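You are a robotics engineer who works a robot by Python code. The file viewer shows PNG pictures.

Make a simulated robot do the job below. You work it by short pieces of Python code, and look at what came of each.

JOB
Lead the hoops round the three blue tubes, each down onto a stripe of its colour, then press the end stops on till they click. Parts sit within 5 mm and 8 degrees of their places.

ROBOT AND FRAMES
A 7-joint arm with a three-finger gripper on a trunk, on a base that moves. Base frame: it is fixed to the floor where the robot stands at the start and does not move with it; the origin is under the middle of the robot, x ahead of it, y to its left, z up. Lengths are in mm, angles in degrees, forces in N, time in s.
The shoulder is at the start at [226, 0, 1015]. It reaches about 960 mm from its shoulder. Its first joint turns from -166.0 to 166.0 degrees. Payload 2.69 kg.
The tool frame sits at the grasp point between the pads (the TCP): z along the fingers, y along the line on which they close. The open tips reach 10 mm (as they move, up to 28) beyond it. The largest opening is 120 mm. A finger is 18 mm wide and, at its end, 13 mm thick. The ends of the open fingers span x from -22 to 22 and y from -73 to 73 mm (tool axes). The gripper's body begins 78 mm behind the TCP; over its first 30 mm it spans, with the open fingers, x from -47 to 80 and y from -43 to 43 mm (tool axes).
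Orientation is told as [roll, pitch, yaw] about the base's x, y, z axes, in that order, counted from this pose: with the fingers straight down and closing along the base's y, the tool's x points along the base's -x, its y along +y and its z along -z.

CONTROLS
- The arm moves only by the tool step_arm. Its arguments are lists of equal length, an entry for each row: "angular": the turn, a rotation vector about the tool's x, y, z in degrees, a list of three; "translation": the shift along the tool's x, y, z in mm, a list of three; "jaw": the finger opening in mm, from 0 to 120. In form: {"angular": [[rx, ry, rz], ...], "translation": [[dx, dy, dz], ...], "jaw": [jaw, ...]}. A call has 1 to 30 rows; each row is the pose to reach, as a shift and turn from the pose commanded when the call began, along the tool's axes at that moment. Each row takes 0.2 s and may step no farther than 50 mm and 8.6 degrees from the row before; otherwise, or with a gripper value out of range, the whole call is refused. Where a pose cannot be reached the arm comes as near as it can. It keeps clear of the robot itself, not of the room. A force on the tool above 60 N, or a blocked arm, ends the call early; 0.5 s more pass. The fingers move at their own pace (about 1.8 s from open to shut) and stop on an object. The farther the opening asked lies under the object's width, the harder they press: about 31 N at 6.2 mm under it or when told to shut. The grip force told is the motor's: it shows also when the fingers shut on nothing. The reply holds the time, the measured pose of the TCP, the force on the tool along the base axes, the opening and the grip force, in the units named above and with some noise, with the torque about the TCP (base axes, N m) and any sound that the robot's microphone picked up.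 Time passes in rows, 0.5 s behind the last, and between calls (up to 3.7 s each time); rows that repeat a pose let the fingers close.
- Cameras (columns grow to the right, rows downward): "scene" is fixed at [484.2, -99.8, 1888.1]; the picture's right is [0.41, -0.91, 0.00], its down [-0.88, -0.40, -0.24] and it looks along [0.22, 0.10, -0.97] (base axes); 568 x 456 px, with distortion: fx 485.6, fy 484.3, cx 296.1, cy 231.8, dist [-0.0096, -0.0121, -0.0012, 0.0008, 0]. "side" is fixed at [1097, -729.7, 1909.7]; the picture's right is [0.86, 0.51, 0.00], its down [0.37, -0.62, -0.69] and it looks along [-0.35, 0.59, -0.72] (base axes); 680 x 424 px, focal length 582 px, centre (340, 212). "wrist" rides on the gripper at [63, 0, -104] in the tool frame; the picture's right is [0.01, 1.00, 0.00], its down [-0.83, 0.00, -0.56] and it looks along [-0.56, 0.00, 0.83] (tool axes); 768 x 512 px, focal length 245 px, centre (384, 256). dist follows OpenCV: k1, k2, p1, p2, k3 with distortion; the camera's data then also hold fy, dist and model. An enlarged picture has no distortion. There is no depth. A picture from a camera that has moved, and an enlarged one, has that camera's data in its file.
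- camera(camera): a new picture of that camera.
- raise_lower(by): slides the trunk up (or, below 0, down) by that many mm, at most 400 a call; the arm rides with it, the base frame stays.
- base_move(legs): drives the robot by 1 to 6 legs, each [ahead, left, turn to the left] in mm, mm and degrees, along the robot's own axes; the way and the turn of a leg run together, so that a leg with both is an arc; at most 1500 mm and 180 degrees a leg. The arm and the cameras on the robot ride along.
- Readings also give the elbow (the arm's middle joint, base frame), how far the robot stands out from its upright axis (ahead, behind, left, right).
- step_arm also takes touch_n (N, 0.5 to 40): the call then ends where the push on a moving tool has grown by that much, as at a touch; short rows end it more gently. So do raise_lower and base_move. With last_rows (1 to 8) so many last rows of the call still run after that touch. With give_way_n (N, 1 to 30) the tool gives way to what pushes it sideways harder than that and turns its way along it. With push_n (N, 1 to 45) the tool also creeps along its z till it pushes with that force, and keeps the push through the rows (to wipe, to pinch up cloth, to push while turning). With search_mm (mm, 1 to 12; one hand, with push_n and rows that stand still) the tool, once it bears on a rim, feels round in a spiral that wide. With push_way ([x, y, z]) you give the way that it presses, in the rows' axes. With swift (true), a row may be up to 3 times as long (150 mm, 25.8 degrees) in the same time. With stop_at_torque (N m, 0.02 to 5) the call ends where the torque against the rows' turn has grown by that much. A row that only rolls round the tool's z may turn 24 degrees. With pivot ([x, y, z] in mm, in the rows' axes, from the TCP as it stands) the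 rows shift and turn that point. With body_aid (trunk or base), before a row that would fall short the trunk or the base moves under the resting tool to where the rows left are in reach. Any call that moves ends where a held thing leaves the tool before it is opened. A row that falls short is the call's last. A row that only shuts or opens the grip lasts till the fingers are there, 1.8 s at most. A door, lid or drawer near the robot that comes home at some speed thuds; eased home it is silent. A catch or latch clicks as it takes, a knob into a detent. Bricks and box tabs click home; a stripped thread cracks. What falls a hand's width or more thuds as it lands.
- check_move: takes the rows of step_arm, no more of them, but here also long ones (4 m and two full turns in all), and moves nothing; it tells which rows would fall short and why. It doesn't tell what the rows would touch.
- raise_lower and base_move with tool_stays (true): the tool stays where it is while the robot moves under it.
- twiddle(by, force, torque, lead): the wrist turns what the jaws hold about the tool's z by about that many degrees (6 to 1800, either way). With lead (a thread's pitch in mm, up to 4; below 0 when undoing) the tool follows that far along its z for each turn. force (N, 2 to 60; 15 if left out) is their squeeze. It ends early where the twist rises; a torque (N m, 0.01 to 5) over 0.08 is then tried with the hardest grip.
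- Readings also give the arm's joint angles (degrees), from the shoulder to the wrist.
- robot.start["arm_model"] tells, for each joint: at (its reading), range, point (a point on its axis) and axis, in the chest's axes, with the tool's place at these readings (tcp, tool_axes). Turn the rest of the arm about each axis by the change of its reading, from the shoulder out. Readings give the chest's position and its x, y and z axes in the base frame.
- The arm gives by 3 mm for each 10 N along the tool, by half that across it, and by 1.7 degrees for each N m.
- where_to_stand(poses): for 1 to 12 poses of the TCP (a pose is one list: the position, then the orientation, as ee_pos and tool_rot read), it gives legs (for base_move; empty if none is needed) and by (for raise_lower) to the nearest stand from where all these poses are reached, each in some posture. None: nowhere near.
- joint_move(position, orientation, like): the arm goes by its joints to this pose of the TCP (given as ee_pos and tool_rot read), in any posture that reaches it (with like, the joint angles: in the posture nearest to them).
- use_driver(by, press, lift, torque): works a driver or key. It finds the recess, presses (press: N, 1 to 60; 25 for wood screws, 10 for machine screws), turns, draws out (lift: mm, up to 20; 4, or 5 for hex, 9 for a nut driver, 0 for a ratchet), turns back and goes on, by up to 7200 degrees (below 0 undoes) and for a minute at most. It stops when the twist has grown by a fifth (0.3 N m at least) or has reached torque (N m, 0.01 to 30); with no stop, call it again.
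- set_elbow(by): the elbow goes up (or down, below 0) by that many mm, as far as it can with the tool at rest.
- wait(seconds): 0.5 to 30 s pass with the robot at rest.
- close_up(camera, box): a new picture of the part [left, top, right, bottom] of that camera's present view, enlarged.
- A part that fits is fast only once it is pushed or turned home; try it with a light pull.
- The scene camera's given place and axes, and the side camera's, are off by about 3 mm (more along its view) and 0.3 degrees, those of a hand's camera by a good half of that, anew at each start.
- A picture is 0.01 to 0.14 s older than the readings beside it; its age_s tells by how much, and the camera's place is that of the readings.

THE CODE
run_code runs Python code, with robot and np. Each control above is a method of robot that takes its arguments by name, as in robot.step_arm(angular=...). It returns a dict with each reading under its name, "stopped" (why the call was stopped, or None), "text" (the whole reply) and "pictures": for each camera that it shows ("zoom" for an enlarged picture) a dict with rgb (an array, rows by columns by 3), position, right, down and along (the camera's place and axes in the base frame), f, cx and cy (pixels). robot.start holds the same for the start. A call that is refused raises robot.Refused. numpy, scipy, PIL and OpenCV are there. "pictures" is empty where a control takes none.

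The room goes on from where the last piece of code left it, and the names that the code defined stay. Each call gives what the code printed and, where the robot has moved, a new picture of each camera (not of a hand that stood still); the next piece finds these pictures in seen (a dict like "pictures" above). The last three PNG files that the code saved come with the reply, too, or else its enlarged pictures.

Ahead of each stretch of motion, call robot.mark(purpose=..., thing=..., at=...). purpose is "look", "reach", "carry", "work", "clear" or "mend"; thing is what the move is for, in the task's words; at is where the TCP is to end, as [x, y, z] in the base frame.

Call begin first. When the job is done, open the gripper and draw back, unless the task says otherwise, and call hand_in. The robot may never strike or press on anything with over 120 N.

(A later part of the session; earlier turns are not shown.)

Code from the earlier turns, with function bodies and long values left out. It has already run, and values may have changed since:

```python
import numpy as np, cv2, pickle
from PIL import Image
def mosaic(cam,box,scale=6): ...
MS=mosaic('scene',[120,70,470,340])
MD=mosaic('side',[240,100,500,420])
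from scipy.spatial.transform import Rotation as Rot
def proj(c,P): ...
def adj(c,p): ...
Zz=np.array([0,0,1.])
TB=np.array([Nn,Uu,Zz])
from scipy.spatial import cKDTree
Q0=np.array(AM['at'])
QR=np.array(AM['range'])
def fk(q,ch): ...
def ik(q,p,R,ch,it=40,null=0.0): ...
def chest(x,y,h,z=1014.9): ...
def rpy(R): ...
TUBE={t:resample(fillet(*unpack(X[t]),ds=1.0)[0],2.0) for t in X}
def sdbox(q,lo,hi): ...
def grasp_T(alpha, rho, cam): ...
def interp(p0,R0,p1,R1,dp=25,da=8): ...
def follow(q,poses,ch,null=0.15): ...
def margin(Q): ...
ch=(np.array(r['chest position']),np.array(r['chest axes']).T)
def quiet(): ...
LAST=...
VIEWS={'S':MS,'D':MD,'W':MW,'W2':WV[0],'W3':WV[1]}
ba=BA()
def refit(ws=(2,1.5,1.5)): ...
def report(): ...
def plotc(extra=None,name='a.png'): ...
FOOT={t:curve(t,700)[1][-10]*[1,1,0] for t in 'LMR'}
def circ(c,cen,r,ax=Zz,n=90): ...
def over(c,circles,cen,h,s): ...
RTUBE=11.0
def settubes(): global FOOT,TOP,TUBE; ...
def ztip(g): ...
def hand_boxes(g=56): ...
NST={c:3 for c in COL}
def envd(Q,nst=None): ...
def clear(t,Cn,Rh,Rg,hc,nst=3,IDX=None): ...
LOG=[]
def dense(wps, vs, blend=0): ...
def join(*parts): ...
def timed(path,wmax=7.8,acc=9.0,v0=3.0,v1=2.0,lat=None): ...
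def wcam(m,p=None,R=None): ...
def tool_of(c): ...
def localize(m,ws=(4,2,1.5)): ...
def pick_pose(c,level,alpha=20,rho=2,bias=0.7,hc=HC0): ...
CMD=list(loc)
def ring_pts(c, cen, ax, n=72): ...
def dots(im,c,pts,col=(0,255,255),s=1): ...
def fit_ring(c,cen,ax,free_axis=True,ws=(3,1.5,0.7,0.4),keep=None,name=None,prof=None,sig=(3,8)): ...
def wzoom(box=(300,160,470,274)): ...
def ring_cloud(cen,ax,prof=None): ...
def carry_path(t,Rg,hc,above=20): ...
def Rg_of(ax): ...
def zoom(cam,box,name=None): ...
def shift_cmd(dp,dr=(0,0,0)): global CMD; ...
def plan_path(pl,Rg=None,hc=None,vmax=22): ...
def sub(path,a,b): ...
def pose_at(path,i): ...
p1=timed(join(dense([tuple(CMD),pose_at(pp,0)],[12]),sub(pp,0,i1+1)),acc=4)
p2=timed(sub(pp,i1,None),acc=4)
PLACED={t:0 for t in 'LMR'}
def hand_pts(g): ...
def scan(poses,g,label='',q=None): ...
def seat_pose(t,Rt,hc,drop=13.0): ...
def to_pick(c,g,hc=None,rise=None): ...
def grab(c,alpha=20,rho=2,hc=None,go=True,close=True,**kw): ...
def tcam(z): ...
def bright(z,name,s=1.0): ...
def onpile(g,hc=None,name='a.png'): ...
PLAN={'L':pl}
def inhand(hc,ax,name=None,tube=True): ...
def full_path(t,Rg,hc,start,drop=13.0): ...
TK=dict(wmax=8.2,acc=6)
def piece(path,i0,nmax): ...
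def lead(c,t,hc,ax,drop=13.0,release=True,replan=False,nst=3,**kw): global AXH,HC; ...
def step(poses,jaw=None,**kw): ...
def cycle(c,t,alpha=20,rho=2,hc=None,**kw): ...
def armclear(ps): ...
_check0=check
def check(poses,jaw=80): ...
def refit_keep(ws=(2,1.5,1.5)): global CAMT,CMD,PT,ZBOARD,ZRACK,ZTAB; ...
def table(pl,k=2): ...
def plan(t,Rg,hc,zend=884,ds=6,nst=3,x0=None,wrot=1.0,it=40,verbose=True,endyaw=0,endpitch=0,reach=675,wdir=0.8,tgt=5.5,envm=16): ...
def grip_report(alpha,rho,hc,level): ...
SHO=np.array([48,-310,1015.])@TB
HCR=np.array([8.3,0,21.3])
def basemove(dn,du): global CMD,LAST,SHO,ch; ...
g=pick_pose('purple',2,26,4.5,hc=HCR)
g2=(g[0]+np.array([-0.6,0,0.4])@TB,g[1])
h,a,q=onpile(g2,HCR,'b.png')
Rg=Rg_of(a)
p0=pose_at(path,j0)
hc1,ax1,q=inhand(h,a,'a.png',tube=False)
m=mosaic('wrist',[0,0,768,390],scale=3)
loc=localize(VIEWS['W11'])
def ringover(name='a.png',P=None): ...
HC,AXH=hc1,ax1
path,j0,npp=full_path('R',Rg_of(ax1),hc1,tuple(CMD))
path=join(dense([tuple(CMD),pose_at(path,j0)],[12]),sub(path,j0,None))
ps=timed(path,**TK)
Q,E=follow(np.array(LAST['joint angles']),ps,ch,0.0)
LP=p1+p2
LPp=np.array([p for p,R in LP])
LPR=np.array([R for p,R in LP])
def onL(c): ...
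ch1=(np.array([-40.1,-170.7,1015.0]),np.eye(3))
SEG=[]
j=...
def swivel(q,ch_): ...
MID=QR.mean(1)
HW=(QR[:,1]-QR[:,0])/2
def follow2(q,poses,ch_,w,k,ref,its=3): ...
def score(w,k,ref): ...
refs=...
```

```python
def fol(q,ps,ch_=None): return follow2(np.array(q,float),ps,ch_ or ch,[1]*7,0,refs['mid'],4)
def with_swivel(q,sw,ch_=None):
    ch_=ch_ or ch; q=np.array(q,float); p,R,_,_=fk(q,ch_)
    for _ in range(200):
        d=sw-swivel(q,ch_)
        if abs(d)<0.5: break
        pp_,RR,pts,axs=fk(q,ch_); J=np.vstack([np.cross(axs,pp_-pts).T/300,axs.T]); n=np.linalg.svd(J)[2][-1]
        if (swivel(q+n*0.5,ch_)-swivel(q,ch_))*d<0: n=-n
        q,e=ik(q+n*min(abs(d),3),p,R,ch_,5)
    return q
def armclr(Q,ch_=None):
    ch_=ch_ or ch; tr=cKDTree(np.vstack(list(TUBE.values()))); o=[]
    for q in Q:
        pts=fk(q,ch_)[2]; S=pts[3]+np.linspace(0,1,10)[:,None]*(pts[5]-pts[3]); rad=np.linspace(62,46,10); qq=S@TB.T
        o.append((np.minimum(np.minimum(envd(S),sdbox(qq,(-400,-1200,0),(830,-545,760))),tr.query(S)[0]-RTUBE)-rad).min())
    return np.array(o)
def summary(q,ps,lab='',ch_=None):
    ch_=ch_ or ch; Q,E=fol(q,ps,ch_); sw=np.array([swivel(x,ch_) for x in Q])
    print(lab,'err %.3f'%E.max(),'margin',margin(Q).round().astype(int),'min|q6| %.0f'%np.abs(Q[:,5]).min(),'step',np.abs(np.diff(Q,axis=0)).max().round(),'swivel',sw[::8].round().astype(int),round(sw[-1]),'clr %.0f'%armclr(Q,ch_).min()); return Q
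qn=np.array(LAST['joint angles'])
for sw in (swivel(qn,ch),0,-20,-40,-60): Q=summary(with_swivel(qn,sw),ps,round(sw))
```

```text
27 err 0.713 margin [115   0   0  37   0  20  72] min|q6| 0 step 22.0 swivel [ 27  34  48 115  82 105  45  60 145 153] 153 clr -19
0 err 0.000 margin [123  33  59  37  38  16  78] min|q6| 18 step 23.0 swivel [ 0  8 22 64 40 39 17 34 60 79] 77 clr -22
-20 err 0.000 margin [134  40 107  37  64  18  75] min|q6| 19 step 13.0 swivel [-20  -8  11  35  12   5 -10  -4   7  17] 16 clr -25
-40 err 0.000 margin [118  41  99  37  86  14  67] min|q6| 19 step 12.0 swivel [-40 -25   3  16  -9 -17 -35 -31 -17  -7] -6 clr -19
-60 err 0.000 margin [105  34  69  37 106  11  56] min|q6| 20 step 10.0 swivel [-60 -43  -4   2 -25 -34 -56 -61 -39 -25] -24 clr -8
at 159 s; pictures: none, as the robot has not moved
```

```python
for sw in (0,-30):
    Q,E=fol(with_swivel(qn,sw),ps); cl_=armclr(Q)
    for i in list(range(20,len(Q),4)):
        pts=fk(Q[i],ch)[2]; print(i,Q[i].round().astype(int),'hoop',(TB@(ps[i][0]+ps[i][1]@HC)).round(),'wrist',(TB@pts[5]).round(),'elbow',(TB@pts[3]).round(),round(cl_[i]))
```

```text
20 [ 40  56 -61 106   6 -40 -61] hoop [ 780. -418. 1041.] wrist [ 524. -410. 1013.] elbow [ 244. -549.  832.] 10
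24 [ 38  82 -61  95  43 -66 -73] hoop [ 791. -444. 1054.] wrist [ 556. -420. 1157.] elbow [ 282. -582.  986.] 156
28 [ 29  90 -51  65  75 -79 -88] hoop [ 796. -461. 1055.] wrist [ 621. -511. 1236.] elbow [ 318. -547. 1041.] 166
32 [ 25  86 -39  46  92 -81 -93] hoop [ 800. -471. 1044.] wrist [ 642. -620. 1181.] elbow [ 329. -534. 1020.] 197
36 [ 29  76 -38  58  91 -72 -61] hoop [ 805. -473. 1015.] wrist [ 624. -621. 1124.] elbow [ 310. -550.  959.] 137
40 [ 36  64 -44  81  69 -55 -15] hoop [ 807. -473.  983.] wrist [ 581. -560. 1070.] elbow [ 271. -559.  883.] 61
44 [ 31  55 -36  67  98 -53 -42] hoop [ 810. -471.  924.] wrist [ 601. -619.  947.] elbow [ 270. -527.  835.] 15
48 [ 21  50 -22  52 124 -59 -54] hoop [ 810. -457.  910.] wrist [ 623. -615.  831.] elbow [ 289. -479.  809.] 3
52 [ 25  42 -31  69 118 -41 -15] hoop [ 811. -432.  909.] wrist [ 600. -562.  839.] elbow [ 256. -473.  772.] -2
56 [ 36  44 -51  83  96 -21  45] hoop [ 812. -401.  915.] wrist [ 579. -502.  872.] elbow [ 231. -502.  773.] -17
60 [ 39  57 -64  93  49 -32  89] hoop [ 812. -353.  922.] wrist [ 574. -444.  960.] elbow [ 250. -547.  836.] 14
64 [ 36  67 -70  96  33 -47  86] hoop [ 811. -339.  913.] wrist [ 574. -385. 1000.] elbow [ 276. -555.  885.] 63
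68 [ 34  77 -80  96  28 -53  72] hoop [ 812. -333.  892.] wrist [ 579. -342. 1001.] elbow [ 296. -559.  940.] 118
72 [ 33  78 -86  95  26 -53  66] hoop [ 812. -333.  853.] wrist [ 583. -333.  971.] elbow [ 300. -557.  946.] 104
76 [ 34  75 -88  94  22 -51  67] hoop [ 812. -333.  817.] wrist [ 583. -333.  935.] elbow [ 296. -554.  925.] 70
20 [ 17  40 -27 106  14 -44 -96] hoop [ 780. -418. 1041.] wrist [ 524. -410. 1013.] elbow [ 267. -435.  760.] 48
24 [ 16  62 -27  95  23 -82 -98] hoop [ 791. -444. 1054.] wrist [ 556. -420. 1157.] elbow [ 335. -475.  876.] 73
28 [ 12  79 -16  65  42 -97 -98] hoop [ 796. -461. 1055.] wrist [ 621. -511. 1236.] elbow [ 368. -471.  981.] 166
32 [ 11  81  -1  46  56 -95 -97] hoop [ 800. -471. 1044.] wrist [ 642. -620. 1181.] elbow [ 366. -478.  996.] 183
36 [  9  71   5  58  55 -91 -67] hoop [ 805. -473. 1015.] wrist [ 624. -621. 1124.] elbow [ 361. -466.  931.] 126
40 [  3  55   8  81  41 -79 -33] hoop [ 807. -473.  983.] wrist [ 581. -560. 1070.] elbow [ 340. -421.  838.] 84
44 [  3  51  17  67  64 -76 -46] hoop [ 810. -471.  924.] wrist [ 601. -619.  947.] elbow [ 327. -421.  819.] 60
48 [ -1  51  29  52  86 -75 -49] hoop [ 810. -457.  910.] wrist [ 623. -615.  831.] elbow [ 330. -404.  813.] 0
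52 [ -9  42  29  69  81 -63 -11] hoop [ 811. -432.  909.] wrist [ 600. -562.  839.] elbow [ 307. -362.  771.] -9
56 [-16  37  29  83  64 -54  36] hoop [ 812. -401.  915.] wrist [ 579. -502.  872.] elbow [ 287. -329.  748.] 14
60 [-16  39  19  93  36 -63  46] hoop [ 812. -353.  922.] wrist [ 574. -444.  960.] elbow [ 299. -324.  758.] 63
64 [-15  40   8  96  16 -68  35] hoop [ 811. -339.  913.] wrist [ 574. -385. 1000.] elbow [ 306. -323.  765.] 79
68 [-12  40  -2  96   6 -70  15] hoop [ 812. -333.  892.] wrist [ 579. -342. 1001.] elbow [ 305. -331.  765.] 78
72 [-10  38  -6  95   4 -68   6] hoop [ 812. -333.  853.] wrist [ 583. -333.  971.] elbow [ 293. -335.  754.] 65
76 [-10  34  -6  94   4 -64   6] hoop [ 812. -333.  817.] wrist [ 583. -333.  935.] elbow [ 278. -334.  740.] 47
at 159 s; pictures: none, as the robot has not moved
```

```python
SWV=-20.; WZMIN=880
def forearm(W):
    d=W-SHO; L=np.linalg.norm(d,axis=1,keepdims=True); d=d/L; dn=-Zz+d*d[:,2:3]; dn/=np.linalg.norm(dn,axis=1,keepdims=True); rt=np.cross(d,Zz); rt/=np.linalg.norm(rt,axis=1,keepdims=True)
    El=SHO+d*L/2+np.sqrt(np.maximum(362**2-L*L/4,1))*(np.cos(np.radians(SWV))*dn+np.sin(np.radians(SWV))*rt)
    S=El[:,None]+np.linspace(0.5,1,7)[None,:,None]*(W-El)[:,None]; return (envd(S)-48).min(1)
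_clear0=clear
def clear(t,Cn,Rh,Rg,hc,nst=3,IDX=None):
    ch_,cf,cb,ce,Pt,Rt=_clear0(t,Cn,Rh,Rg,hc,nst,IDX); W=Pt-Rt[:,:,2]*235.4; low=W[:,2]<980; f=np.full(len(W),99.)
    if low.any(): f[low]=forearm(W[low])
    return ch_,cf,cb,np.c_[ce,f],Pt,Rt
def tubeposes(pl,t='R'):
    pp=plan_path(pl,vmax=25); pe=pose_at(pp,-1); return timed(join(dense([tuple(CMD),pose_at(pp,0)],[12]),pp,dense([pe,seat_pose(t,pe[1],pl['hc'])],[12])),**TK)
RgR=Rg_of(ax1); VAR={}
for nm,kw in {'a':dict(wrot=0.7,wdir=0.8),'b':dict(wrot=1.2,wdir=3.0),'c':dict(wrot=1.6,wdir=6.0)}.items():
    VAR[nm]=plan('R',RgR,hc1,nst=2,x0=PLAN['R']['x'],reach=680,tgt=5.5,envm=18,**kw); ps=tubeposes(VAR[nm]); print(len(ps))
    for sw in (27,0,-20,-40): summary(with_swivel(qn,sw),ps,'  %d'%sw)
```

```text
R it 20 cost 637 hoop 2.8 finger 3.4 body 15.7 env 15.3 reach 687 roll -112.0 101.0 pitch -35.0 -0.0 yaw -26.0 60.0
76
  27 err 0.724 margin [116   0   0  38   0  20  73] min|q6| 2 step 23.0 swivel [ 27  35  51 118  83  84  59  77 153 153] 153 clr -19
  0 err 0.000 margin [123  34  69  38  45  16  79] min|q6| 22 step 16.0 swivel [ 1  9 22 66 40 35 21 30 50 64] 63 clr -17
  -20 err 0.000 margin [134  41 107  38  72  18  75] min|q6| 20 step 12.0 swivel [-20  -7  11  36  12   3  -8  -6   7  14] 14 clr 7
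  -40 err 0.000 margin [117  42  97  38  93  15  68] min|q6| 20 step 11.0 swivel [-40 -24   3  17  -8 -19 -32 -32 -15  -7] -7 clr 14
R it 16 cost 842 hoop 2.8 finger 3.4 body 15.5 env 15.9 reach 686 roll -109.0 99.0 pitch -36.0 -1.0 yaw -15.0 60.0
72
  27 err 0.680 margin [116   0   0  36   0  21  76] min|q6| 2 step 18.0 swivel [ 27  32  52  97  69  57  58 113 153] 153 clr -17
  0 err 0.000 margin [134  41 102  36  72  17  77] min|q6| 35 step 13.0 swivel [ 0  7 20 39 17  6  2  6 21] 20 clr -0
  -20 err 0.000 margin [132  43 100  36  96  16  67] min|q6| 36 step 10.0 swivel [-20  -9   5  13 -11 -23 -28 -23  -9] -8 clr 14
  -40 err 0.000 margin [115  42  65  36 116  11  55] min|q6| 37 step 10.0 swivel [-40 -26  -6  -5 -31 -46 -60 -54 -32] -29 clr 29
R it 14 cost 1160 hoop 2.8 finger 3.4 body 15.5 env 16.1 reach 686 roll -108.0 99.0 pitch -37.0 -2.0 yaw -9.0 60.0
71
  27 err 0.625 margin [115   0   0  35   0  22  78] min|q6| 3 step 16.0 swivel [ 27  29  50  78  59  48  58 120 153] 153 clr -16
  0 err 0.000 margin [140  43 111  35  81  18  76] min|q6| 42 step 14.0 swivel [ 0  5 17 27  7 -3 -6 -1 10] 10 clr 14
  -20 err 0.000 margin [122  43  88  35 102  15  63] min|q6| 45 step 10.0 swivel [-20 -11   2   3 -19 -30 -37 -29 -16] -15 clr 17
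  -40 err 0.000 margin [110  41  57  35 122  11  51] min|q6| 47 step 9.0 swivel [-40 -28 -10 -14 -39 -54 -71 -62 -40] -38 clr 35
at 159 s; pictures: none, as the robot has not moved
```

```python
VAR['d']=plan('R',RgR,hc1,nst=2,x0=VAR['c']['x'],reach=697,tgt=5.5,envm=18,wrot=1.5,wdir=5.5); PLAN['R']=VAR['d']
def sim_cycles(t,cols,q,alpha,rho,hc,level,first=None):
    global CMD
    save=list(CMD); pl0=PLACED[t]; Rg=grasp_T(alpha,rho,'down')
    try:
        if first is not None: Q=summary(q,first,'first'); q=Q[-1]; CMD=list(first[-1]); PLACED[t]+=1
        for c in cols:
            g=pick_pose(c,level,alpha,rho,hc=hc); ps=timed(to_pick(c,g),acc=8); Q,E=fol(q,ps); q=Q[-1]; print(c,'pick swivel',round(swivel(q,ch)),'margin',margin(Q).round().astype(int),'clr %.0f'%armclr(Q).min())
            CMD=list(g); ps=timed(full_path(t,Rg,hc,g)[0],**TK); Q=summary(q,ps,'   %d'%len(ps)); q=Q[-1]; CMD=list(ps[-1]); PLACED[t]+=1
    finally: CMD=save; PLACED[t]=pl0
ps=tubeposes(PLAN['R'])
sim_cycles('R',['yellow','red','orange','white','green'],with_swivel(qn,0),26,4.5,HCR,2,ps)
```

```text
R it 10 cost 1008 hoop 3.0 finger 3.5 body 15.5 env 16.1 reach 701 roll -108.0 99.0 pitch -36.0 -1.0 yaw -10.0 63.0
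first err 0.000 margin [140  40 111  35  80  18  75] min|q6| 42 step 14.0 swivel [ 0  5 17 28  8 -1 -5 -1 10] 10 clr 14
yellow pick swivel 21 margin [125  83 108  31 133  20 118] clr 48
   93 err 0.000 margin [125  36 104  25  73  12  73] min|q6| 37 step 16.0 swivel [21 20 10  5 12 30 29 13  2  1  7 18] 17 clr 6
red pick swivel 21 margin [141  85  99  27 137  18 124] clr 55
   90 err 0.000 margin [128  34  92  22  62  12  74] min|q6| 28 step 19.0 swivel [21 23 14 12 22 50 36 26 13 13 26 36] 36 clr -6
orange pick swivel 25 margin [135  76  72  13 146  22 130] clr 10
   86 err 0.578 margin [114   0   0  12   0  18  72] min|q6| 2 step 18.0 swivel [ 25  35  33  35  55  96  68  65  52  98 153] 153 clr -6
white pick swivel 138 margin [132   0   0   5   0  49 132] clr 65
   85 err 2.084 margin [64  0  0  4  0 46 30] min|q6| 2 step 94.0 swivel [138 125 136 132 136 137 104  83  58 100 153] 153 clr 4
green pick swivel 34 margin [148   0   0   7   0  17  45] clr 65
   86 err 1.181 margin [114   0   0  17   0  12   0] min|q6| 1 step 23.0 swivel [ 33  18 -12  -1  68 148 108  98  59  84 150] 153 clr 4
at 159 s; pictures: none, as the robot has not moved
```

```python
for sw in (-30,-45):
    q1=with_swivel(qn,sw); P=[fk(qn+(q1-qn)*f,ch) for f in np.linspace(0,1,7)]
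    print(sw,q1.round(),np.array([TB@(p[0]+p[1]@HC-P[0][0]-P[0][1]@HC) for p in P]).round().tolist())
    sim_cycles('R',['yellow','red','orange','white','green'],q1,26,4.5,HCR,2,ps)
```

```text
-30 [-32.  77.  27.  91. -21. -95. -17.] [[-0.0, -0.0, -0.0], [-2.0, 5.0, 40.0], [-5.0, 3.0, 64.0], [-7.0, -1.0, 73.0], [-6.0, -5.0, 64.0], [-3.0, -6.0, 40.0], [-0.0, 0.0, -0.0]]
first err 0.000 margin [115  39  71  35 112  12  57] min|q6| 44 step 9.0 swivel [-30 -19  -4  -5 -29 -40 -53 -48 -28] -26 clr 24
yellow pick swivel -13 margin [ 77  82 106  31 114  38 138] clr 53
   93 err 0.000 margin [ 77  35  55  25 114  10  51] min|q6| 49 step 10.0 swivel [-13 -17 -34 -40 -22  -8 -21 -42 -59 -76 -59 -41] -40 clr 33
red pick swivel -26 margin [ 59  74  90  27 116  41 140] clr 63
   90 err 0.000 margin [ 60  33  43  22 116   9  44] min|q6| 50 step 10.0 swivel [-26 -34 -52 -52 -26 -16 -39 -56 -77 -96 -69 -55] -55 clr 39
orange pick swivel -46 margin [ 55  64  59  13 136  42 128] clr 79
   86 err 0.000 margin [ 55  32  37  12 129   9  40] min|q6| 51 step 10.0 swivel [-46 -53 -62 -52 -25 -25 -53 -69 -92 -94 -67] -63 clr 39
white pick swivel -58 margin [ 67  58  52  10 145  38 121] clr 91
   85 err 0.000 margin [ 68  30  35   9 127   9  39] min|q6| 51 step 10.0 swivel [-58 -62 -66 -53 -26 -29 -56 -73 -96 -97 -70] -67 clr 39
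green pick swivel -66 margin [ 48  54  55  21 123  46 118] clr 100
   86 err 0.000 margin [ 48  23  28  17 120   9  33] min|q6| 48 step 10.0 swivel [ -66  -68  -78  -73  -39  -31  -59  -75 -100 -113  -86] -77 clr 39
-45 [-41.  83.  39.  91. -32. -91. -26.] [[-0.0, -0.0, -0.0], [-5.0, 5.0, 62.0], [-12.0, 0.0, 100.0], [-15.0, -10.0, 113.0], [-13.0, -18.0, 100.0], [-7.0, -17.0, 61.0], [-0.0, 0.0, -0.0]]
first err 0.000 margin [108  37  53  35 126  10  49] min|q6| 46 step 9.0 swivel [-45 -32 -13 -16 -42 -56 -74 -70 -46] -43 clr 40
yellow pick swivel -34 margin [ 56  72  86  31 104  44 139] clr 57
   93 err 0.000 margin [ 56  33  39  25 104   9  41] min|q6| 50 step 10.0 swivel [-34 -38 -54 -60 -37 -20 -35 -57 -77 -99 -82 -62] -61 clr 39
red pick swivel -62 margin [ 45  59  62  27 109  45 123] clr 74
   90 err 0.000 margin [ 45  25  29  22 109   9  34] min|q6| 44 step 10.0 swivel [ -62  -63  -75  -75  -43  -28  -52  -71  -95 -116  -90  -75] -75 clr 39
orange pick swivel -73 margin [ 56  48  49  13 135  48 110] clr 92
   86 err 0.000 margin [ 56  21  25  12 118   9  31] min|q6| 53 step 10.0 swivel [ -74  -78  -83  -72  -38  -37  -66  -83 -108 -112  -85] -81 clr 39
white pick swivel -79 margin [ 70  44  46  10 142  45 104] clr 100
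   85 err 0.000 margin [ 70  21  25   9 118   9  31] min|q6| 53 step 10.0 swivel [ -79  -82  -84  -70  -38  -40  -67  -85 -110 -112  -85] -82 clr 39
green pick swivel -84 margin [ 49  38  48  21 127  50 105] clr 109
   86 err 0.000 margin [ 49  12  19  17 112  10  26] min|q6| 39 step 10.0 swivel [ -84  -87  -96  -90  -52  -41  -69  -86 -111 -125 -100] -91 clr 39
at 159 s; pictures: none, as the robot has not moved
```

```python
robot.mark(purpose='carry',thing='purple hoop',at=ps[-1][0].round().tolist())
r=robot.set_elbow(by=-40); LAST=r; print(r['text'].split('trunk')[0],r['stopped']); qn=np.array(r['joint angles']); print('swivel',swivel(qn,ch))
m=mosaic('wrist',[150,0,768,250],scale=3); loc=localize(m)
Q=summary(qn,ps); quiet()
```

```text
time: 159.6
ee_pos: [823.0, -140.5, 1177.4]
tool_rot: [10.5, -64.0, 2.0]
contact_force: [-0.2, -0.1, 0.0]
moment: [-0.03, 0.02, -0.01]
finger_gap: 57.3
gripper_force: 30.2
joint angles: [0.2, 73.5, -14.0, 91.0, 14.6, -97.1, 15.1]
elbow: [489.3, -277.5, 951.1]
out of reach, approached as far as the arm can: row 1
 None
swivel 15.165205299079293
loc 398 res 0.11 tool-cmd [-0.3 -1.2 -0.4] [ 0.14 -0.04  0.29]
 err 0.000 margin [125  35  84  35  59  20  77] min|q6| 25 step 18.0 swivel [15 18 34 54 34 25 22 24 45] 45 clr -11
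at 160 s; pictures: scene, wrist, side, q.png
```

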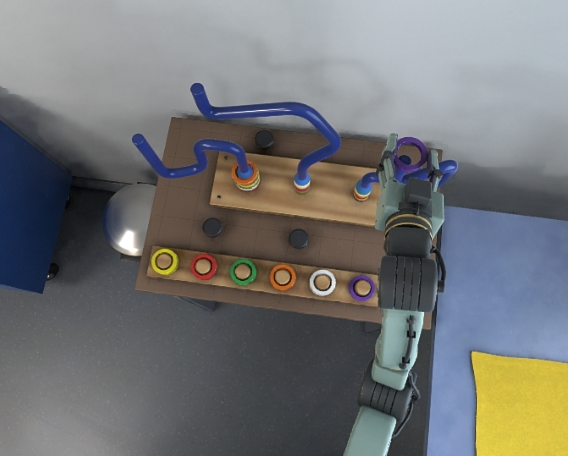

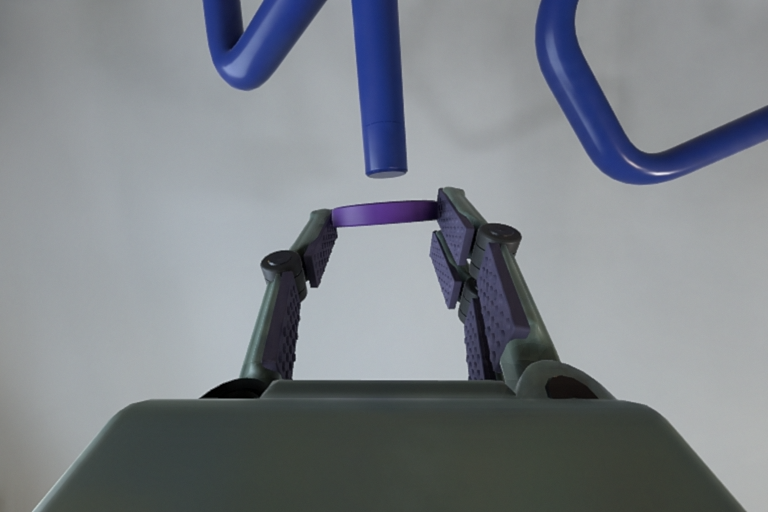

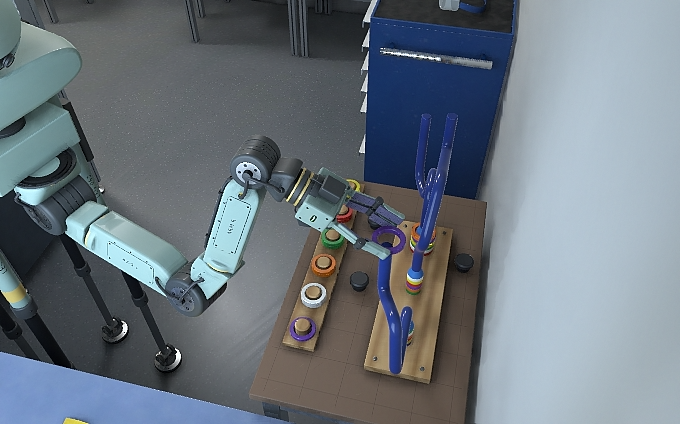

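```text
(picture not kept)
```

```python
q1=with_swivel(qn,-18); P=[fk(qn+(q1-qn)*f,ch) for f in np.linspace(0,1,5)]
print(q1.round(),np.array([TB@(p[0]+p[1]@HC-P[0][0]-P[0][1]@HC) for p in P]).round().tolist())
sim_cycles('R',['yellow','red','orange','white','green'],q1,26,4.5,HCR,2,ps)
r=robot.joint_move(position=CMD[0].tolist(),orientation=rpy(CMD[1]).tolist(),like=q1.tolist()); LAST=r; print(r['text'].split('trunk')[0],r['stopped']); qn=np.array(r['joint angles']); print('swivel',swivel(qn,ch))
m=mosaic('wrist',[150,0,768,250],scale=3); loc=localize(m); hc1,ax1,q=inhand(HC,AXH,'a.png',tube=False)
```

```text
[-24.  74.  16.  91. -12. -98.  -8.] [[0.0, -0.0, -0.0], [-1.0, 1.0, 19.0], [-2.0, -0.0, 25.0], [-1.0, -1.0, 19.0], [-0.0, 0.0, -0.0]]
first err 0.000 margin [125  40  93  35 100  15  64] min|q6| 43 step 11.0 swivel [-18 -10   3   6 -16 -25 -32 -27 -14] -12 clr 15
yellow pick swivel 0 margin [ 96  87 126  31 121  30 131] clr 51
   93 err 0.000 margin [ 96  37  79  25 106  13  61] min|q6| 47 step 10.0 swivel [  0  -2 -17 -23  -9   3  -6 -26 -39 -47 -33 -21] -20 clr 15
red pick swivel -6 margin [ 89  84 114  27 124  32 143] clr 57
   90 err 0.000 margin [ 89  36  66  22 114  11  56] min|q6| 48 step 10.0 swivel [ -6 -11 -30 -30 -11  -1 -21 -36 -53 -64 -41 -30] -30 clr 24
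orange pick swivel -8 margin [ 84  78 101  13 143  31 148] clr 66
   86 err 0.000 margin [ 85  35  56  12 121  10  51] min|q6| 48 step 10.0 swivel [ -9 -26 -39 -30 -11 -10 -36 -49 -67 -67 -42] -39 clr 32
white pick swivel -16 margin [ 75  74  75  10 153  29 141] clr 74
   85 err 0.000 margin [ 76  35  51   9 126   9  48] min|q6| 49 step 10.0 swivel [-17 -37 -44 -32 -13 -15 -42 -56 -75 -73 -48] -45 clr 37
green pick swivel -29 margin [ 55  69  78  21 126  41 136] clr 83
   86 err 0.000 margin [ 55  33  42  17 126   9  43] min|q6| 50 step 10.0 swivel [-30 -41 -56 -51 -24 -18 -46 -60 -83 -94 -66] -58 clr 39
time: 162.9
ee_pos: [824.1, -138.7, 1176.3]
tool_rot: [10.3, -63.9, 1.8]
contact_force: [-0.2, -1.1, -0.5]
moment: [0.01, 0.04, -0.01]
finger_gap: 57.3
gripper_force: 29.9
joint angles: [-61.4, 112.3, 72.3, 90.8, -63.6, -63.8, -49.7]
elbow: [320.0, -8.7, 1162.9]
 None
swivel -94.74034953911675
loc 394 res 0.12 tool-cmd [-0.1 -0.7 -1.2] [ 0.08  0.14 -0.15]
in hand [ 7.6 -0.1 22. ] alpha 25.8 roll 4.6 q 0.97
at 163 s; pictures: scene, wrist, side, a.png
```

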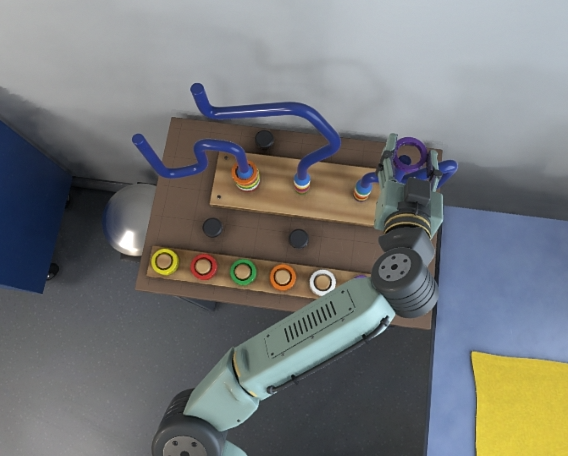

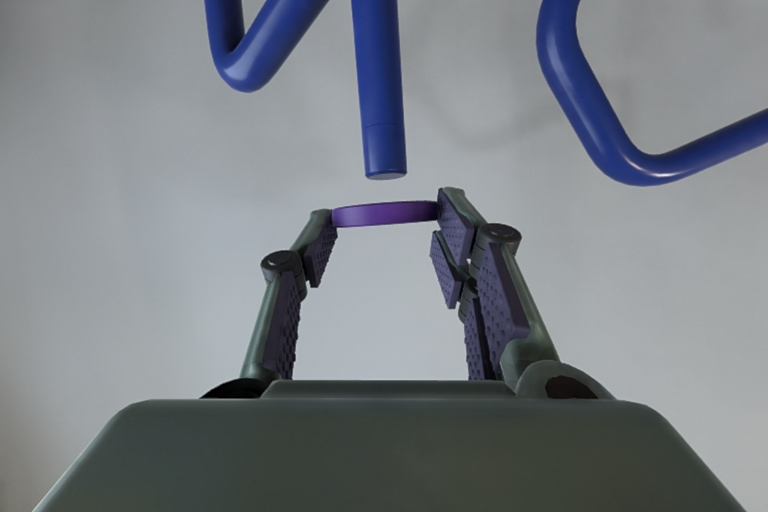

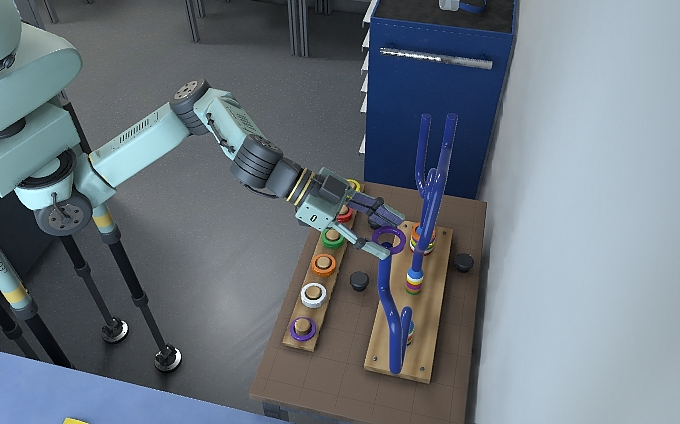

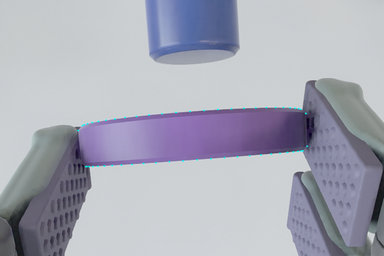

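```python
shift_cmd((-0.1,-0.6,-0.8),(0.05,0.1,-0.1))
ps=tubeposes(PLAN['R'])
sim_cycles('R',['yellow','red','orange','white','green'],qn,26,4.5,HCR,2,ps)
print(_check0(ps[2::3],49.5))
Q,E=fol(qn,ps); print(Q[::6].round().astype(int))
```

```text
first err 0.000 margin [ 96  12  22  35 104   9  27] min|q6| 52 step 9.0 swivel [ -95  -79  -43  -46  -73  -92 -116 -116  -90] -87 clr 46
yellow pick swivel -112 margin [ 50  13  34  31 107  55 102] clr 72
   93 err 0.000 margin [ 49   1  12  25 107  11  18] min|q6| 1 step 10.0 swivel [-113 -104 -107 -110  -80  -50  -64  -87 -108 -133 -121 -102] -101 clr 39
red pick swivel -106 margin [ 49  18  38  27 135  57  88] clr 82
   90 err 0.029 margin [ 49   0  12  22 106  11  18] min|q6| 16 step 10.0 swivel [-107 -112 -114 -109  -71  -49  -73  -92 -116 -138 -116 -102] -102 clr 39
orange pick swivel -101 margin [ 62  22  39  13 139  57  87] clr 92
   86 err 0.021 margin [ 61   0  12  12 106  11  18] min|q6| 47 step 10.0 swivel [-101 -109 -112  -98  -59  -54  -81 -100 -124 -130 -106] -102 clr 39
white pick swivel -101 margin [ 75  24  38  10 139  51  82] clr 100
   85 err 0.000 margin [ 75   1  13   9 107  11  19] min|q6| 53 step 10.0 swivel [-101 -107 -109  -93  -56  -54  -81 -100 -124 -128 -104] -101 clr 39
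green pick swivel -101 margin [ 53  21  40  21 138  57  89] clr 109
   86 err 0.025 margin [ 52   0  12  17 106  11  18] min|q6| 32 step 10.0 swivel [-102 -109 -113 -105  -64  -50  -78  -95 -120 -134 -111] -103 clr 39
every row is in reach
[[ -62  112   73   93  -60  -63  -53]
 [ -67   95   81  110  -21  -57  -80]
 [ -63   63   71  111    8  -52 -113]
 [ -45   53   52  107    9  -63 -141]
 [ -26   80   44   78  -17  -99 -136]
 [  -7   94   66   40   -9 -104 -114]
 [ -29   87   81   79   -8  -94  -87]
 [ -23   85  103   70    4  -96  -74]
 [ -32   95  119   83    1  -88  -42]
 [ -45  107  119   96  -10  -72  -30]
 [ -58   97  102   98  -15  -60  -55]
 [ -62   86   92   96  -25  -54  -68]]
at 163 s; pictures: scene, wrist, side
```

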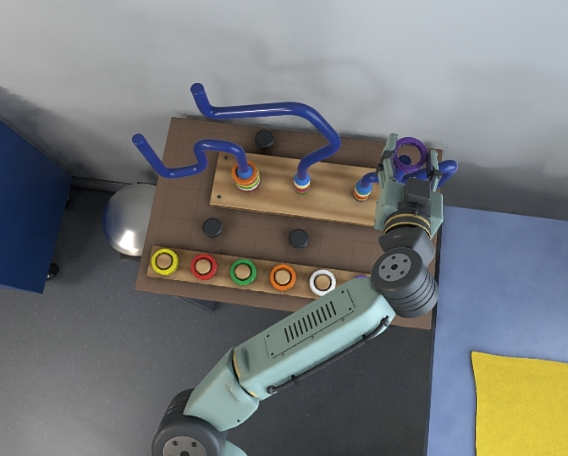

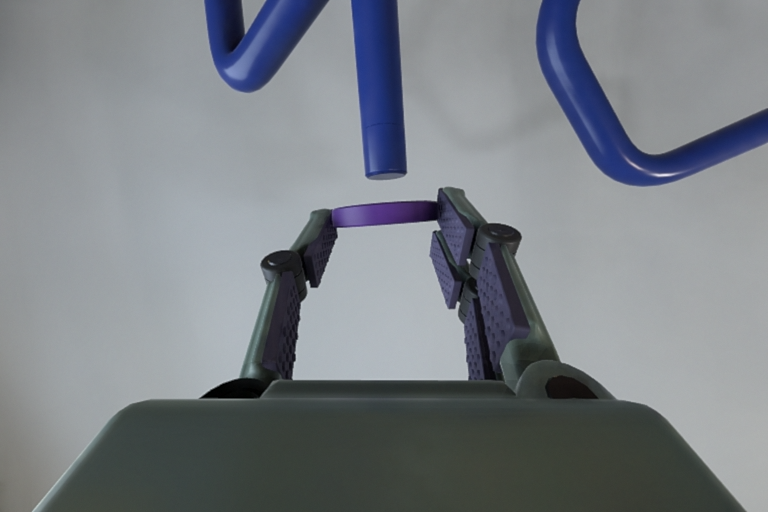

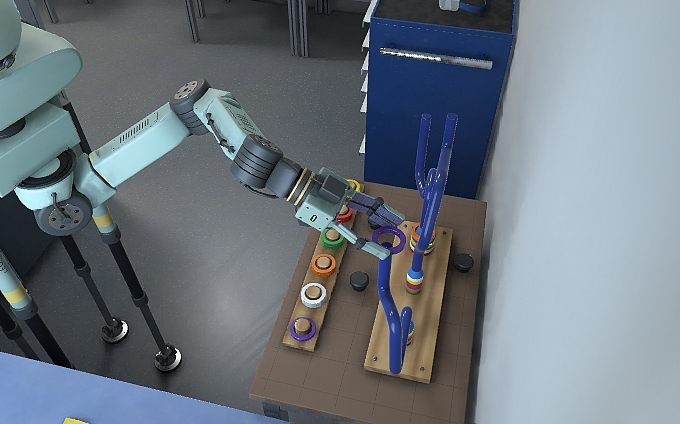

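```python
HC,AXH=hc1,ax1; pl=PLAN['R']; pp=plan_path(pl,Rg_of(AXH),HC,vmax=25); tight=np.minimum(pl['ch'].min(1),pl['cf'].min(1)); N=len(tight)
k2=int(np.argmin(tight[:N//2+5])); k3=N//2+5+int(np.argmin(tight[N//2+5:])); print(k2,k3,N,tight[k2],tight[k3],TB@pl['C'][k2],TB@pl['C'][k3])
TKR=dict(wmax=7.2,acc=5)
pa=timed(join(dense([tuple(CMD),pose_at(pp,0)],[12]),sub(pp,0,k2*8+1)),**TKR); print(len(pa))
if len(pa)>30:
    k1=18; pa1=timed(join(dense([tuple(CMD),pose_at(pp,0)],[12]),sub(pp,0,k1*8+1)),**TKR); pa=timed(sub(pp,k1*8,k2*8+1),**TKR); print(len(pa1),len(pa)); step(pa1,49.5)
r=step(pa,49.5)
h,a,q=inhand(HC,AXH,'a.png'); m=mosaic('wrist',[100,0,768,390],scale=3); loc=localize(m); VIEWS['W12']=m; ba.cam['W12']=np.zeros(6)
```

```text
41 66 91 3.2529774707744696 2.9645709946990806 [ 801.5  -472.77 1039.13] [ 810.4  -445.6   908.06]
36
11 27
t166 n11 err [-0.   0.5  0.1] [-0.2  0.   0.2] F [ 0.6  0.3 -0.9] gap 57.3 29.8 q [-67  82  76 111 -13 -56 -86]
t171 n27 err [1.2 0.6 0.4] [-0.1 -0.2  0.4] F [0.5 0.5 0.8] gap 57.3 30.0 q [  -6   93   61   40   -4 -104 -114]
in hand [ 7.7 -0.1 22.1] alpha 25.8 roll 4.6 q 0.97
loc 325 res 0.32 tool-cmd [0.  0.9 0.3] [-0.11 -0.21  0.29]
at 171 s; pictures: scene, wrist, side, a.png
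```

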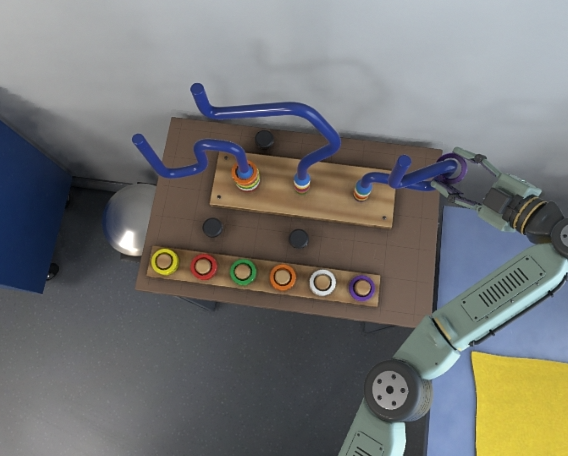

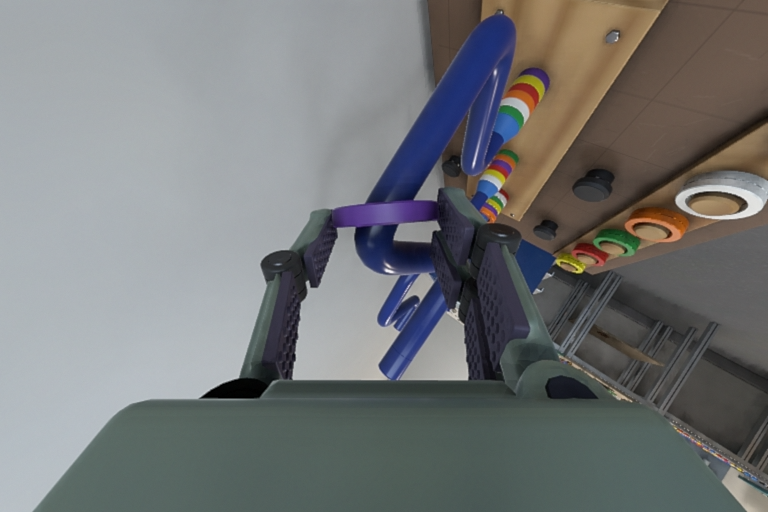

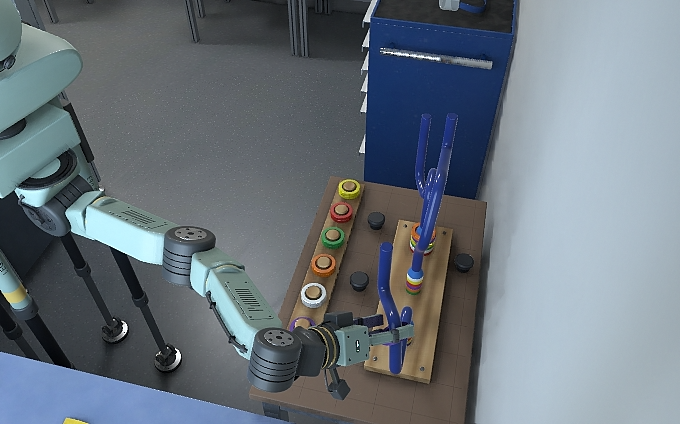

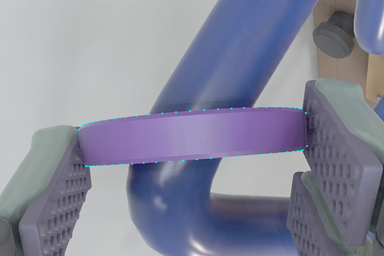

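```python
refit_keep((2,1.5)); shift_cmd((0,0.4,0.2),(0,-0.05,0.1))
old=PLAN['R']; PLAN['R']=pl=plan('R',Rg_of(AXH),HC,nst=2,x0=old['x'],reach=697,tgt=5.5,envm=18,wrot=1.5,wdir=5.5)
pp=plan_path(pl,vmax=25); k=int(np.argmin(np.linalg.norm(pp[0]-CMD[0],axis=1)))+6; print('gap to new path',np.linalg.norm(pp[0][k-6]-CMD[0]))
pb=timed(join(dense([tuple(CMD),pose_at(pp,k)],[5]),sub(pp,k,k3*8+1)),**TKR); print(len(pb),check(pb,49.5))
r=step(pb,49.5)
h,a,q=inhand(HC,AXH,'a.png'); m=mosaic('wrist',[100,0,768,390],scale=3); loc=localize(m); VIEWS['W13']=m; ba.cam['W13']=np.zeros(6)
```

```text
r 11.05 {'S': (1333, 0.3), 'D': (922, 0.46), 'W': (295, 0.14), 'W2': (234, 0.13), 'W3': (1333, 0.12), 'W4': (391, 0.1), 'W5': (456, 0.12), 'W6': (178, 0.08), 'W7': (791, 0.18), 'W8': (219, 0.08), 'W9': (939, 0.12), 'W10': (860, 0.18), 'W11': (395, 0.12), 'W12': (327, 0.21)} lm 0.60
{'S': [-0.49, -0.9, -0.03, 0.26, 0.05, 0.03], 'D': [-0.6, -3.2, -3.11, -0.01, 0.03, 0.09], 'W': [0.45, 0.58, 0.55, -0.01, -0.01, 0.08], 'W2': [0.18, -0.23, 0.14, 0.04, -0.01, -0.07], 'W3': [0.68, 0.24, 0.83, 0.01, -0.06, -0.05], 'W4': [-0.16, 0.02, 0.24, -0.13, -0.07, -0.04], 'W5': [-0.76, 0.19, 0.98, -0.13, -0.06, -0.01], 'W6': [-0.14, -0.31, 0.4, -0.01, -0.01, 0.02], 'W7': [0.02, -0.14, -0.75, -0.02, 0.05, -0.07], 'W8': [-0.07, -0.7, -0.15, -0.0, -0.02, 0.02], 'W9': [-0.68, 0.19, -0.62, 0.05, 0.09, 0.01], 'W10': [0.28, 0.0, 0.07, 0.04, 0.03, -0.02], 'W11': [0.6, -0.34, -0.81, 0.09, -0.02, 0.01], 'W12': [-0.19, 0.34, 0.13, 0.0, -0.03, 0.0]} [-1.31 -1.41 -0.82  0.03 -0.17  0.16]
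frame shift [ 0.19 -0.05 -0.09] [[0.0, 0.1, 0.0], [0.0, 0.0, 0.0], [0.0, -0.1, -0.0], [-0.0, 0.0, 0.0], [-0.0, -0.1, 0.0], [-0.0, 0.0, -0.0], [-0.0, -0.0, -0.0]]
L max change 0.1 at [811.   8. 984.]
M max change 0.1 at [ 823. -252. 1052.]
R max change 0.3 at [ 812. -416.  912.]
cam [-0.03 -0.02  0.14]
R it 7 cost 989 hoop 3.0 finger 3.6 body 15.6 env 16.2 reach 701 roll -108.0 99.0 pitch -36.0 -1.0 yaw -10.0 63.0
gap to new path 0.5120539852650801
20 every row is in reach
t176 n20 err [ 0.  -0.8  1.4] [ 0.2 -0.2  0. ] F [-0.1  0.3 -0.1] gap 57.3 29.8 q [-28  88 111  76   6 -93 -53]
in hand [ 7.7 -0.2 22.2] alpha 25.7 roll 4.6 q 0.95
loc 420 res 0.24 tool-cmd [-0.3 -1.2  0.5] [ 0.14 -0.03  0.11]
at 176 s; pictures: scene, wrist, side, a.png
```

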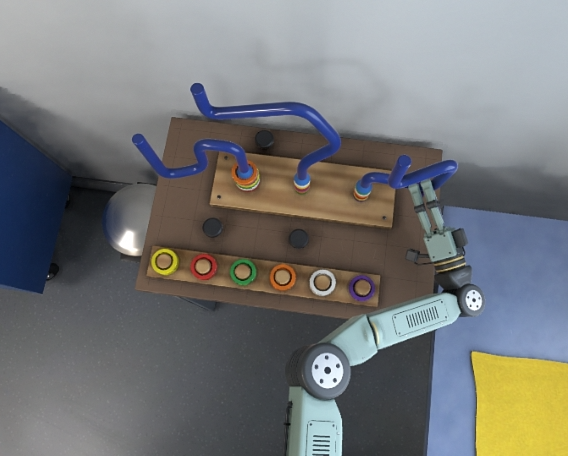

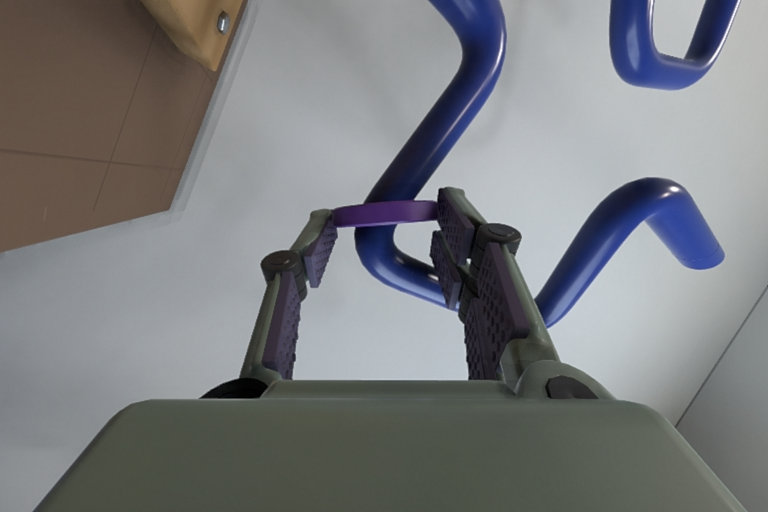

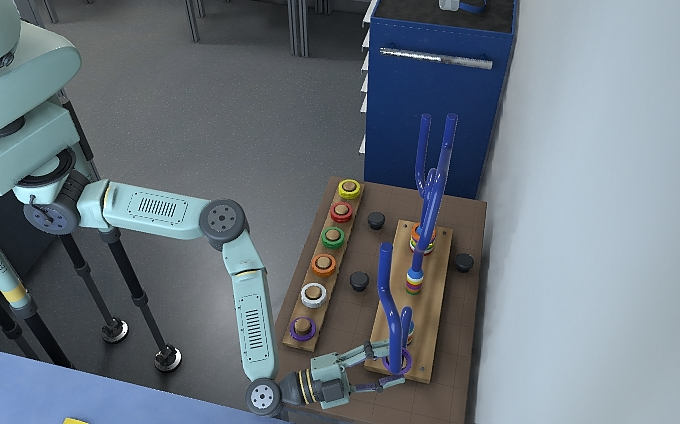

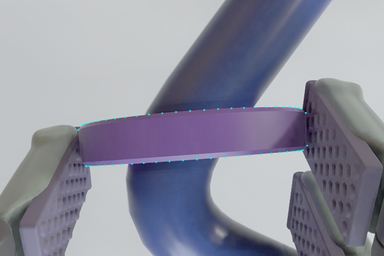

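```python
shift_cmd((-0.1,-0.4,0.2))
pc_=timed(join(dense([tuple(CMD),pose_at(pp,k3*8+6)],[5]),sub(pp,k3*8+6,None)),**TKR); print(len(pc_),check(pc_,49.5))
r=step(pc_,49.5)
h,a,q=inhand(HC,AXH,'b.png'); m=mosaic('wrist',[0,0,768,390],scale=3); loc=localize(m); VIEWS['W14']=m; ba.cam['W14']=np.zeros(6)
print('hoop - foot',TB@(loc[0]+loc[1]@HC-FOOT['R'])); ringover(P=loc)
ps=timed(dense([tuple(CMD),seat_pose('R',CMD[1],HC,10.5)],[10]),acc=4); scan(ps,57.5)
```

```text
24 every row is in reach
t181 n24 err [2.4 0.2 0. ] [ 0.1  0.  -0.1] F [-0.5  0.9 -0.4] gap 57.3 30.2 q [-62  86  89  96 -27 -56 -64]
in hand [ 7.7 -0.2 22.2] alpha 25.8 roll 4.6 q 0.93
loc 223 res 0.14 tool-cmd [ 0.3 -0.2  0.2] [ 0.15  0.02 -0.08]
hoop - foot [  0.35  -0.18 883.06]
scan  finger/body/wrist [ 3.  13.  48.4] at [0.94 0.94 0.94]
at 181 s; pictures: scene, wrist, side, b.png, a.png
```

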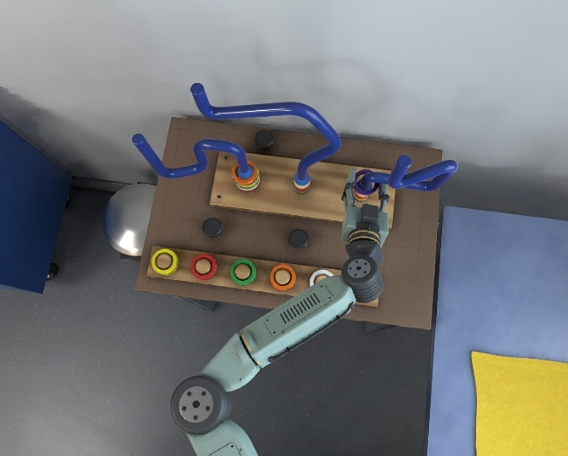

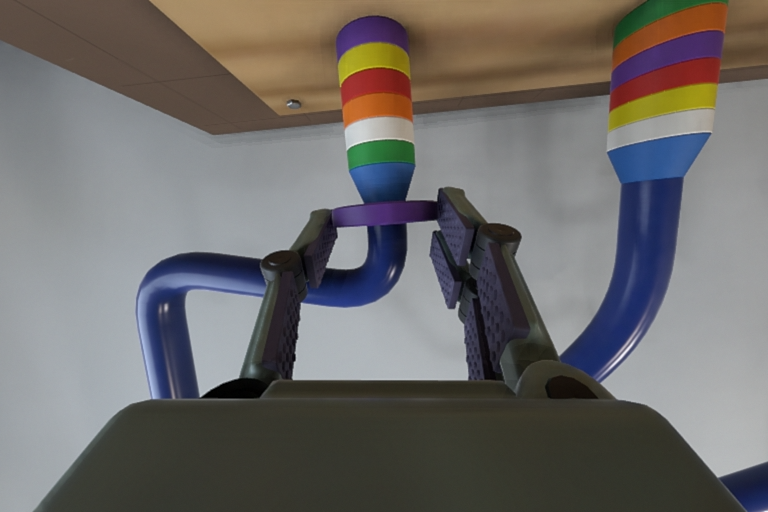

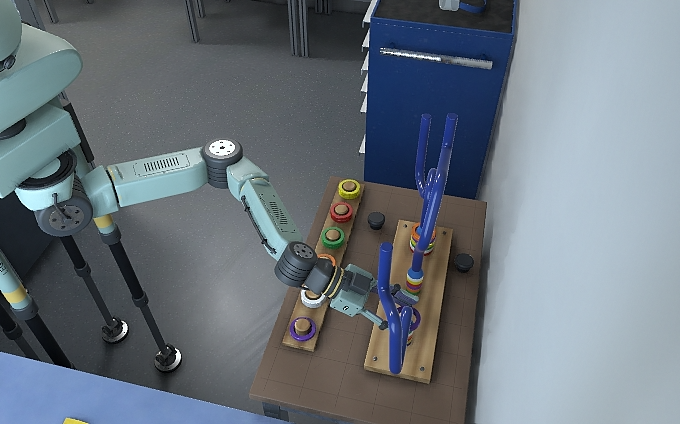

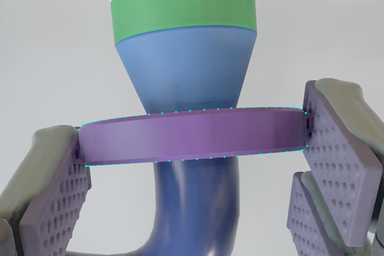

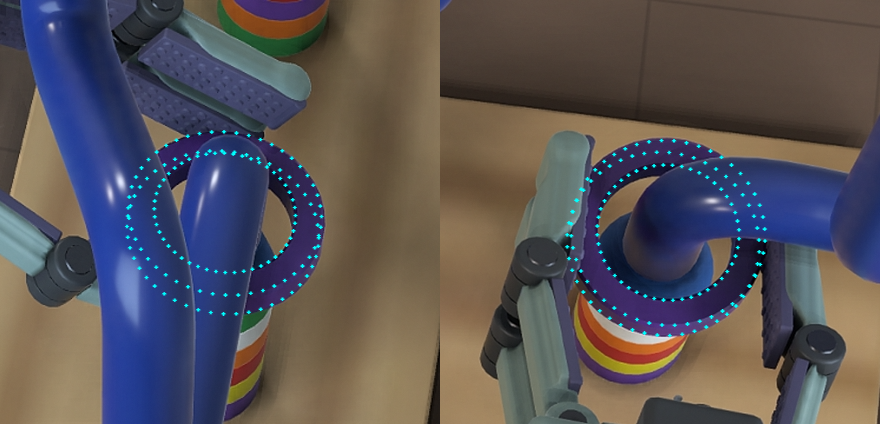

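```python
shift_cmd((0.2,-0.1,0.0))
ps=timed(dense([tuple(CMD),seat_pose('R',CMD[1],HC,10.5)],[11]),acc=5); r=step(ps,49.5); assert not r['stopped']
robot.mark(purpose='clear',thing='purple hoop',at=CMD[0].round().tolist())
step([tuple(CMD)],72); PLACED['R']=1; zoom('wrist',[295,130,475,250],'a.png')
qn=np.array(LAST['joint angles']); print(swivel(qn,ch),fk(qn,ch)[2][3][2])
for sw in (-35,):
    q1=with_swivel(qn,sw); print(sw,fk(q1,ch)[2][3][2]); sim_cycles('R',['yellow','red','orange','white','green'],q1,26,4.5,HCR,2)
g=pick_pose('yellow',2,26,4.5,hc=HCR); ps=timed(to_pick('yellow',g),acc=8); Q,E=fol(qn,ps); print(Q[::3].round().astype(int)); print(_check0(ps,72))
```

```text
t183 n8 err [-0.2 -0.1  1.1] [ 0.1  0.  -0.1] F [-0.2  0.3  0.8] gap 57.3 30.0 q [-62  79  93  94 -18 -53 -67]
t184 n1 err [-0.2 -0.1  1.1] [ 0.1  0.  -0.1] F [ 0.3  0.  -0.6] gap 72.6 0.1 q [-62  79  92  94 -18 -53 -67]
-83.48994302015997 946.7179371247878
-35 780.0307709794145
yellow pick swivel -24 margin [ 65  76  94  31 109  42 144] clr 53
   92 err 0.000 margin [ 65  34  45  25 108   9  45] min|q6| 49 step 10.0 swivel [-24 -28 -46 -51 -29 -15 -32 -52 -72 -92 -70 -53] -52 clr 39
red pick swivel -46 margin [ 48  66  72  27 111  43 130] clr 70
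   90 err 0.000 margin [ 48  30  34  22 111   9  38] min|q6| 51 step 10.0 swivel [ -47  -51  -66  -66  -36  -23  -47  -65  -88 -108  -81  -67] -67 clr 39
orange pick swivel -64 margin [ 55  55  53  13 135  45 117] clr 86
   86 err 0.000 margin [ 56  25  30  12 122   9  35] min|q6| 52 step 10.0 swivel [ -64  -68  -74  -64  -32  -32  -61  -77 -101 -105  -78] -74 clr 39
white pick swivel -71 margin [ 69  50  48  10 143  42 112] clr 98
   85 err 0.000 margin [ 69  24  29   9 121   9  34] min|q6| 52 step 10.0 swivel [ -71  -74  -76  -63  -32  -35  -63  -80 -104 -106  -79] -76 clr 39
green pick swivel -77 margin [ 48  45  51  21 125  48 111] clr 107
   86 err 0.000 margin [ 49  18  23  17 116   9  29] min|q6| 42 step 10.0 swivel [ -77  -79  -89  -83  -46  -36  -65  -81 -106 -120  -94] -85 clr 39
[[ -62   79   92   95  -19  -53  -67]
 [ -65   82   90  102  -22  -58  -66]
 [ -77   83   90  112  -25  -58  -65]
 [ -94   85   92  116  -31  -46  -58]
 [-107   91   95  113  -43  -30  -48]
 [-113  106  107  104  -62   -8  -36]
 [-114  104  112  102  -64   -3  -32]
 [-115   99  111  101  -61   -4  -30]]
every row is in reach
at 184 s; pictures: scene, wrist, side, a.png
```

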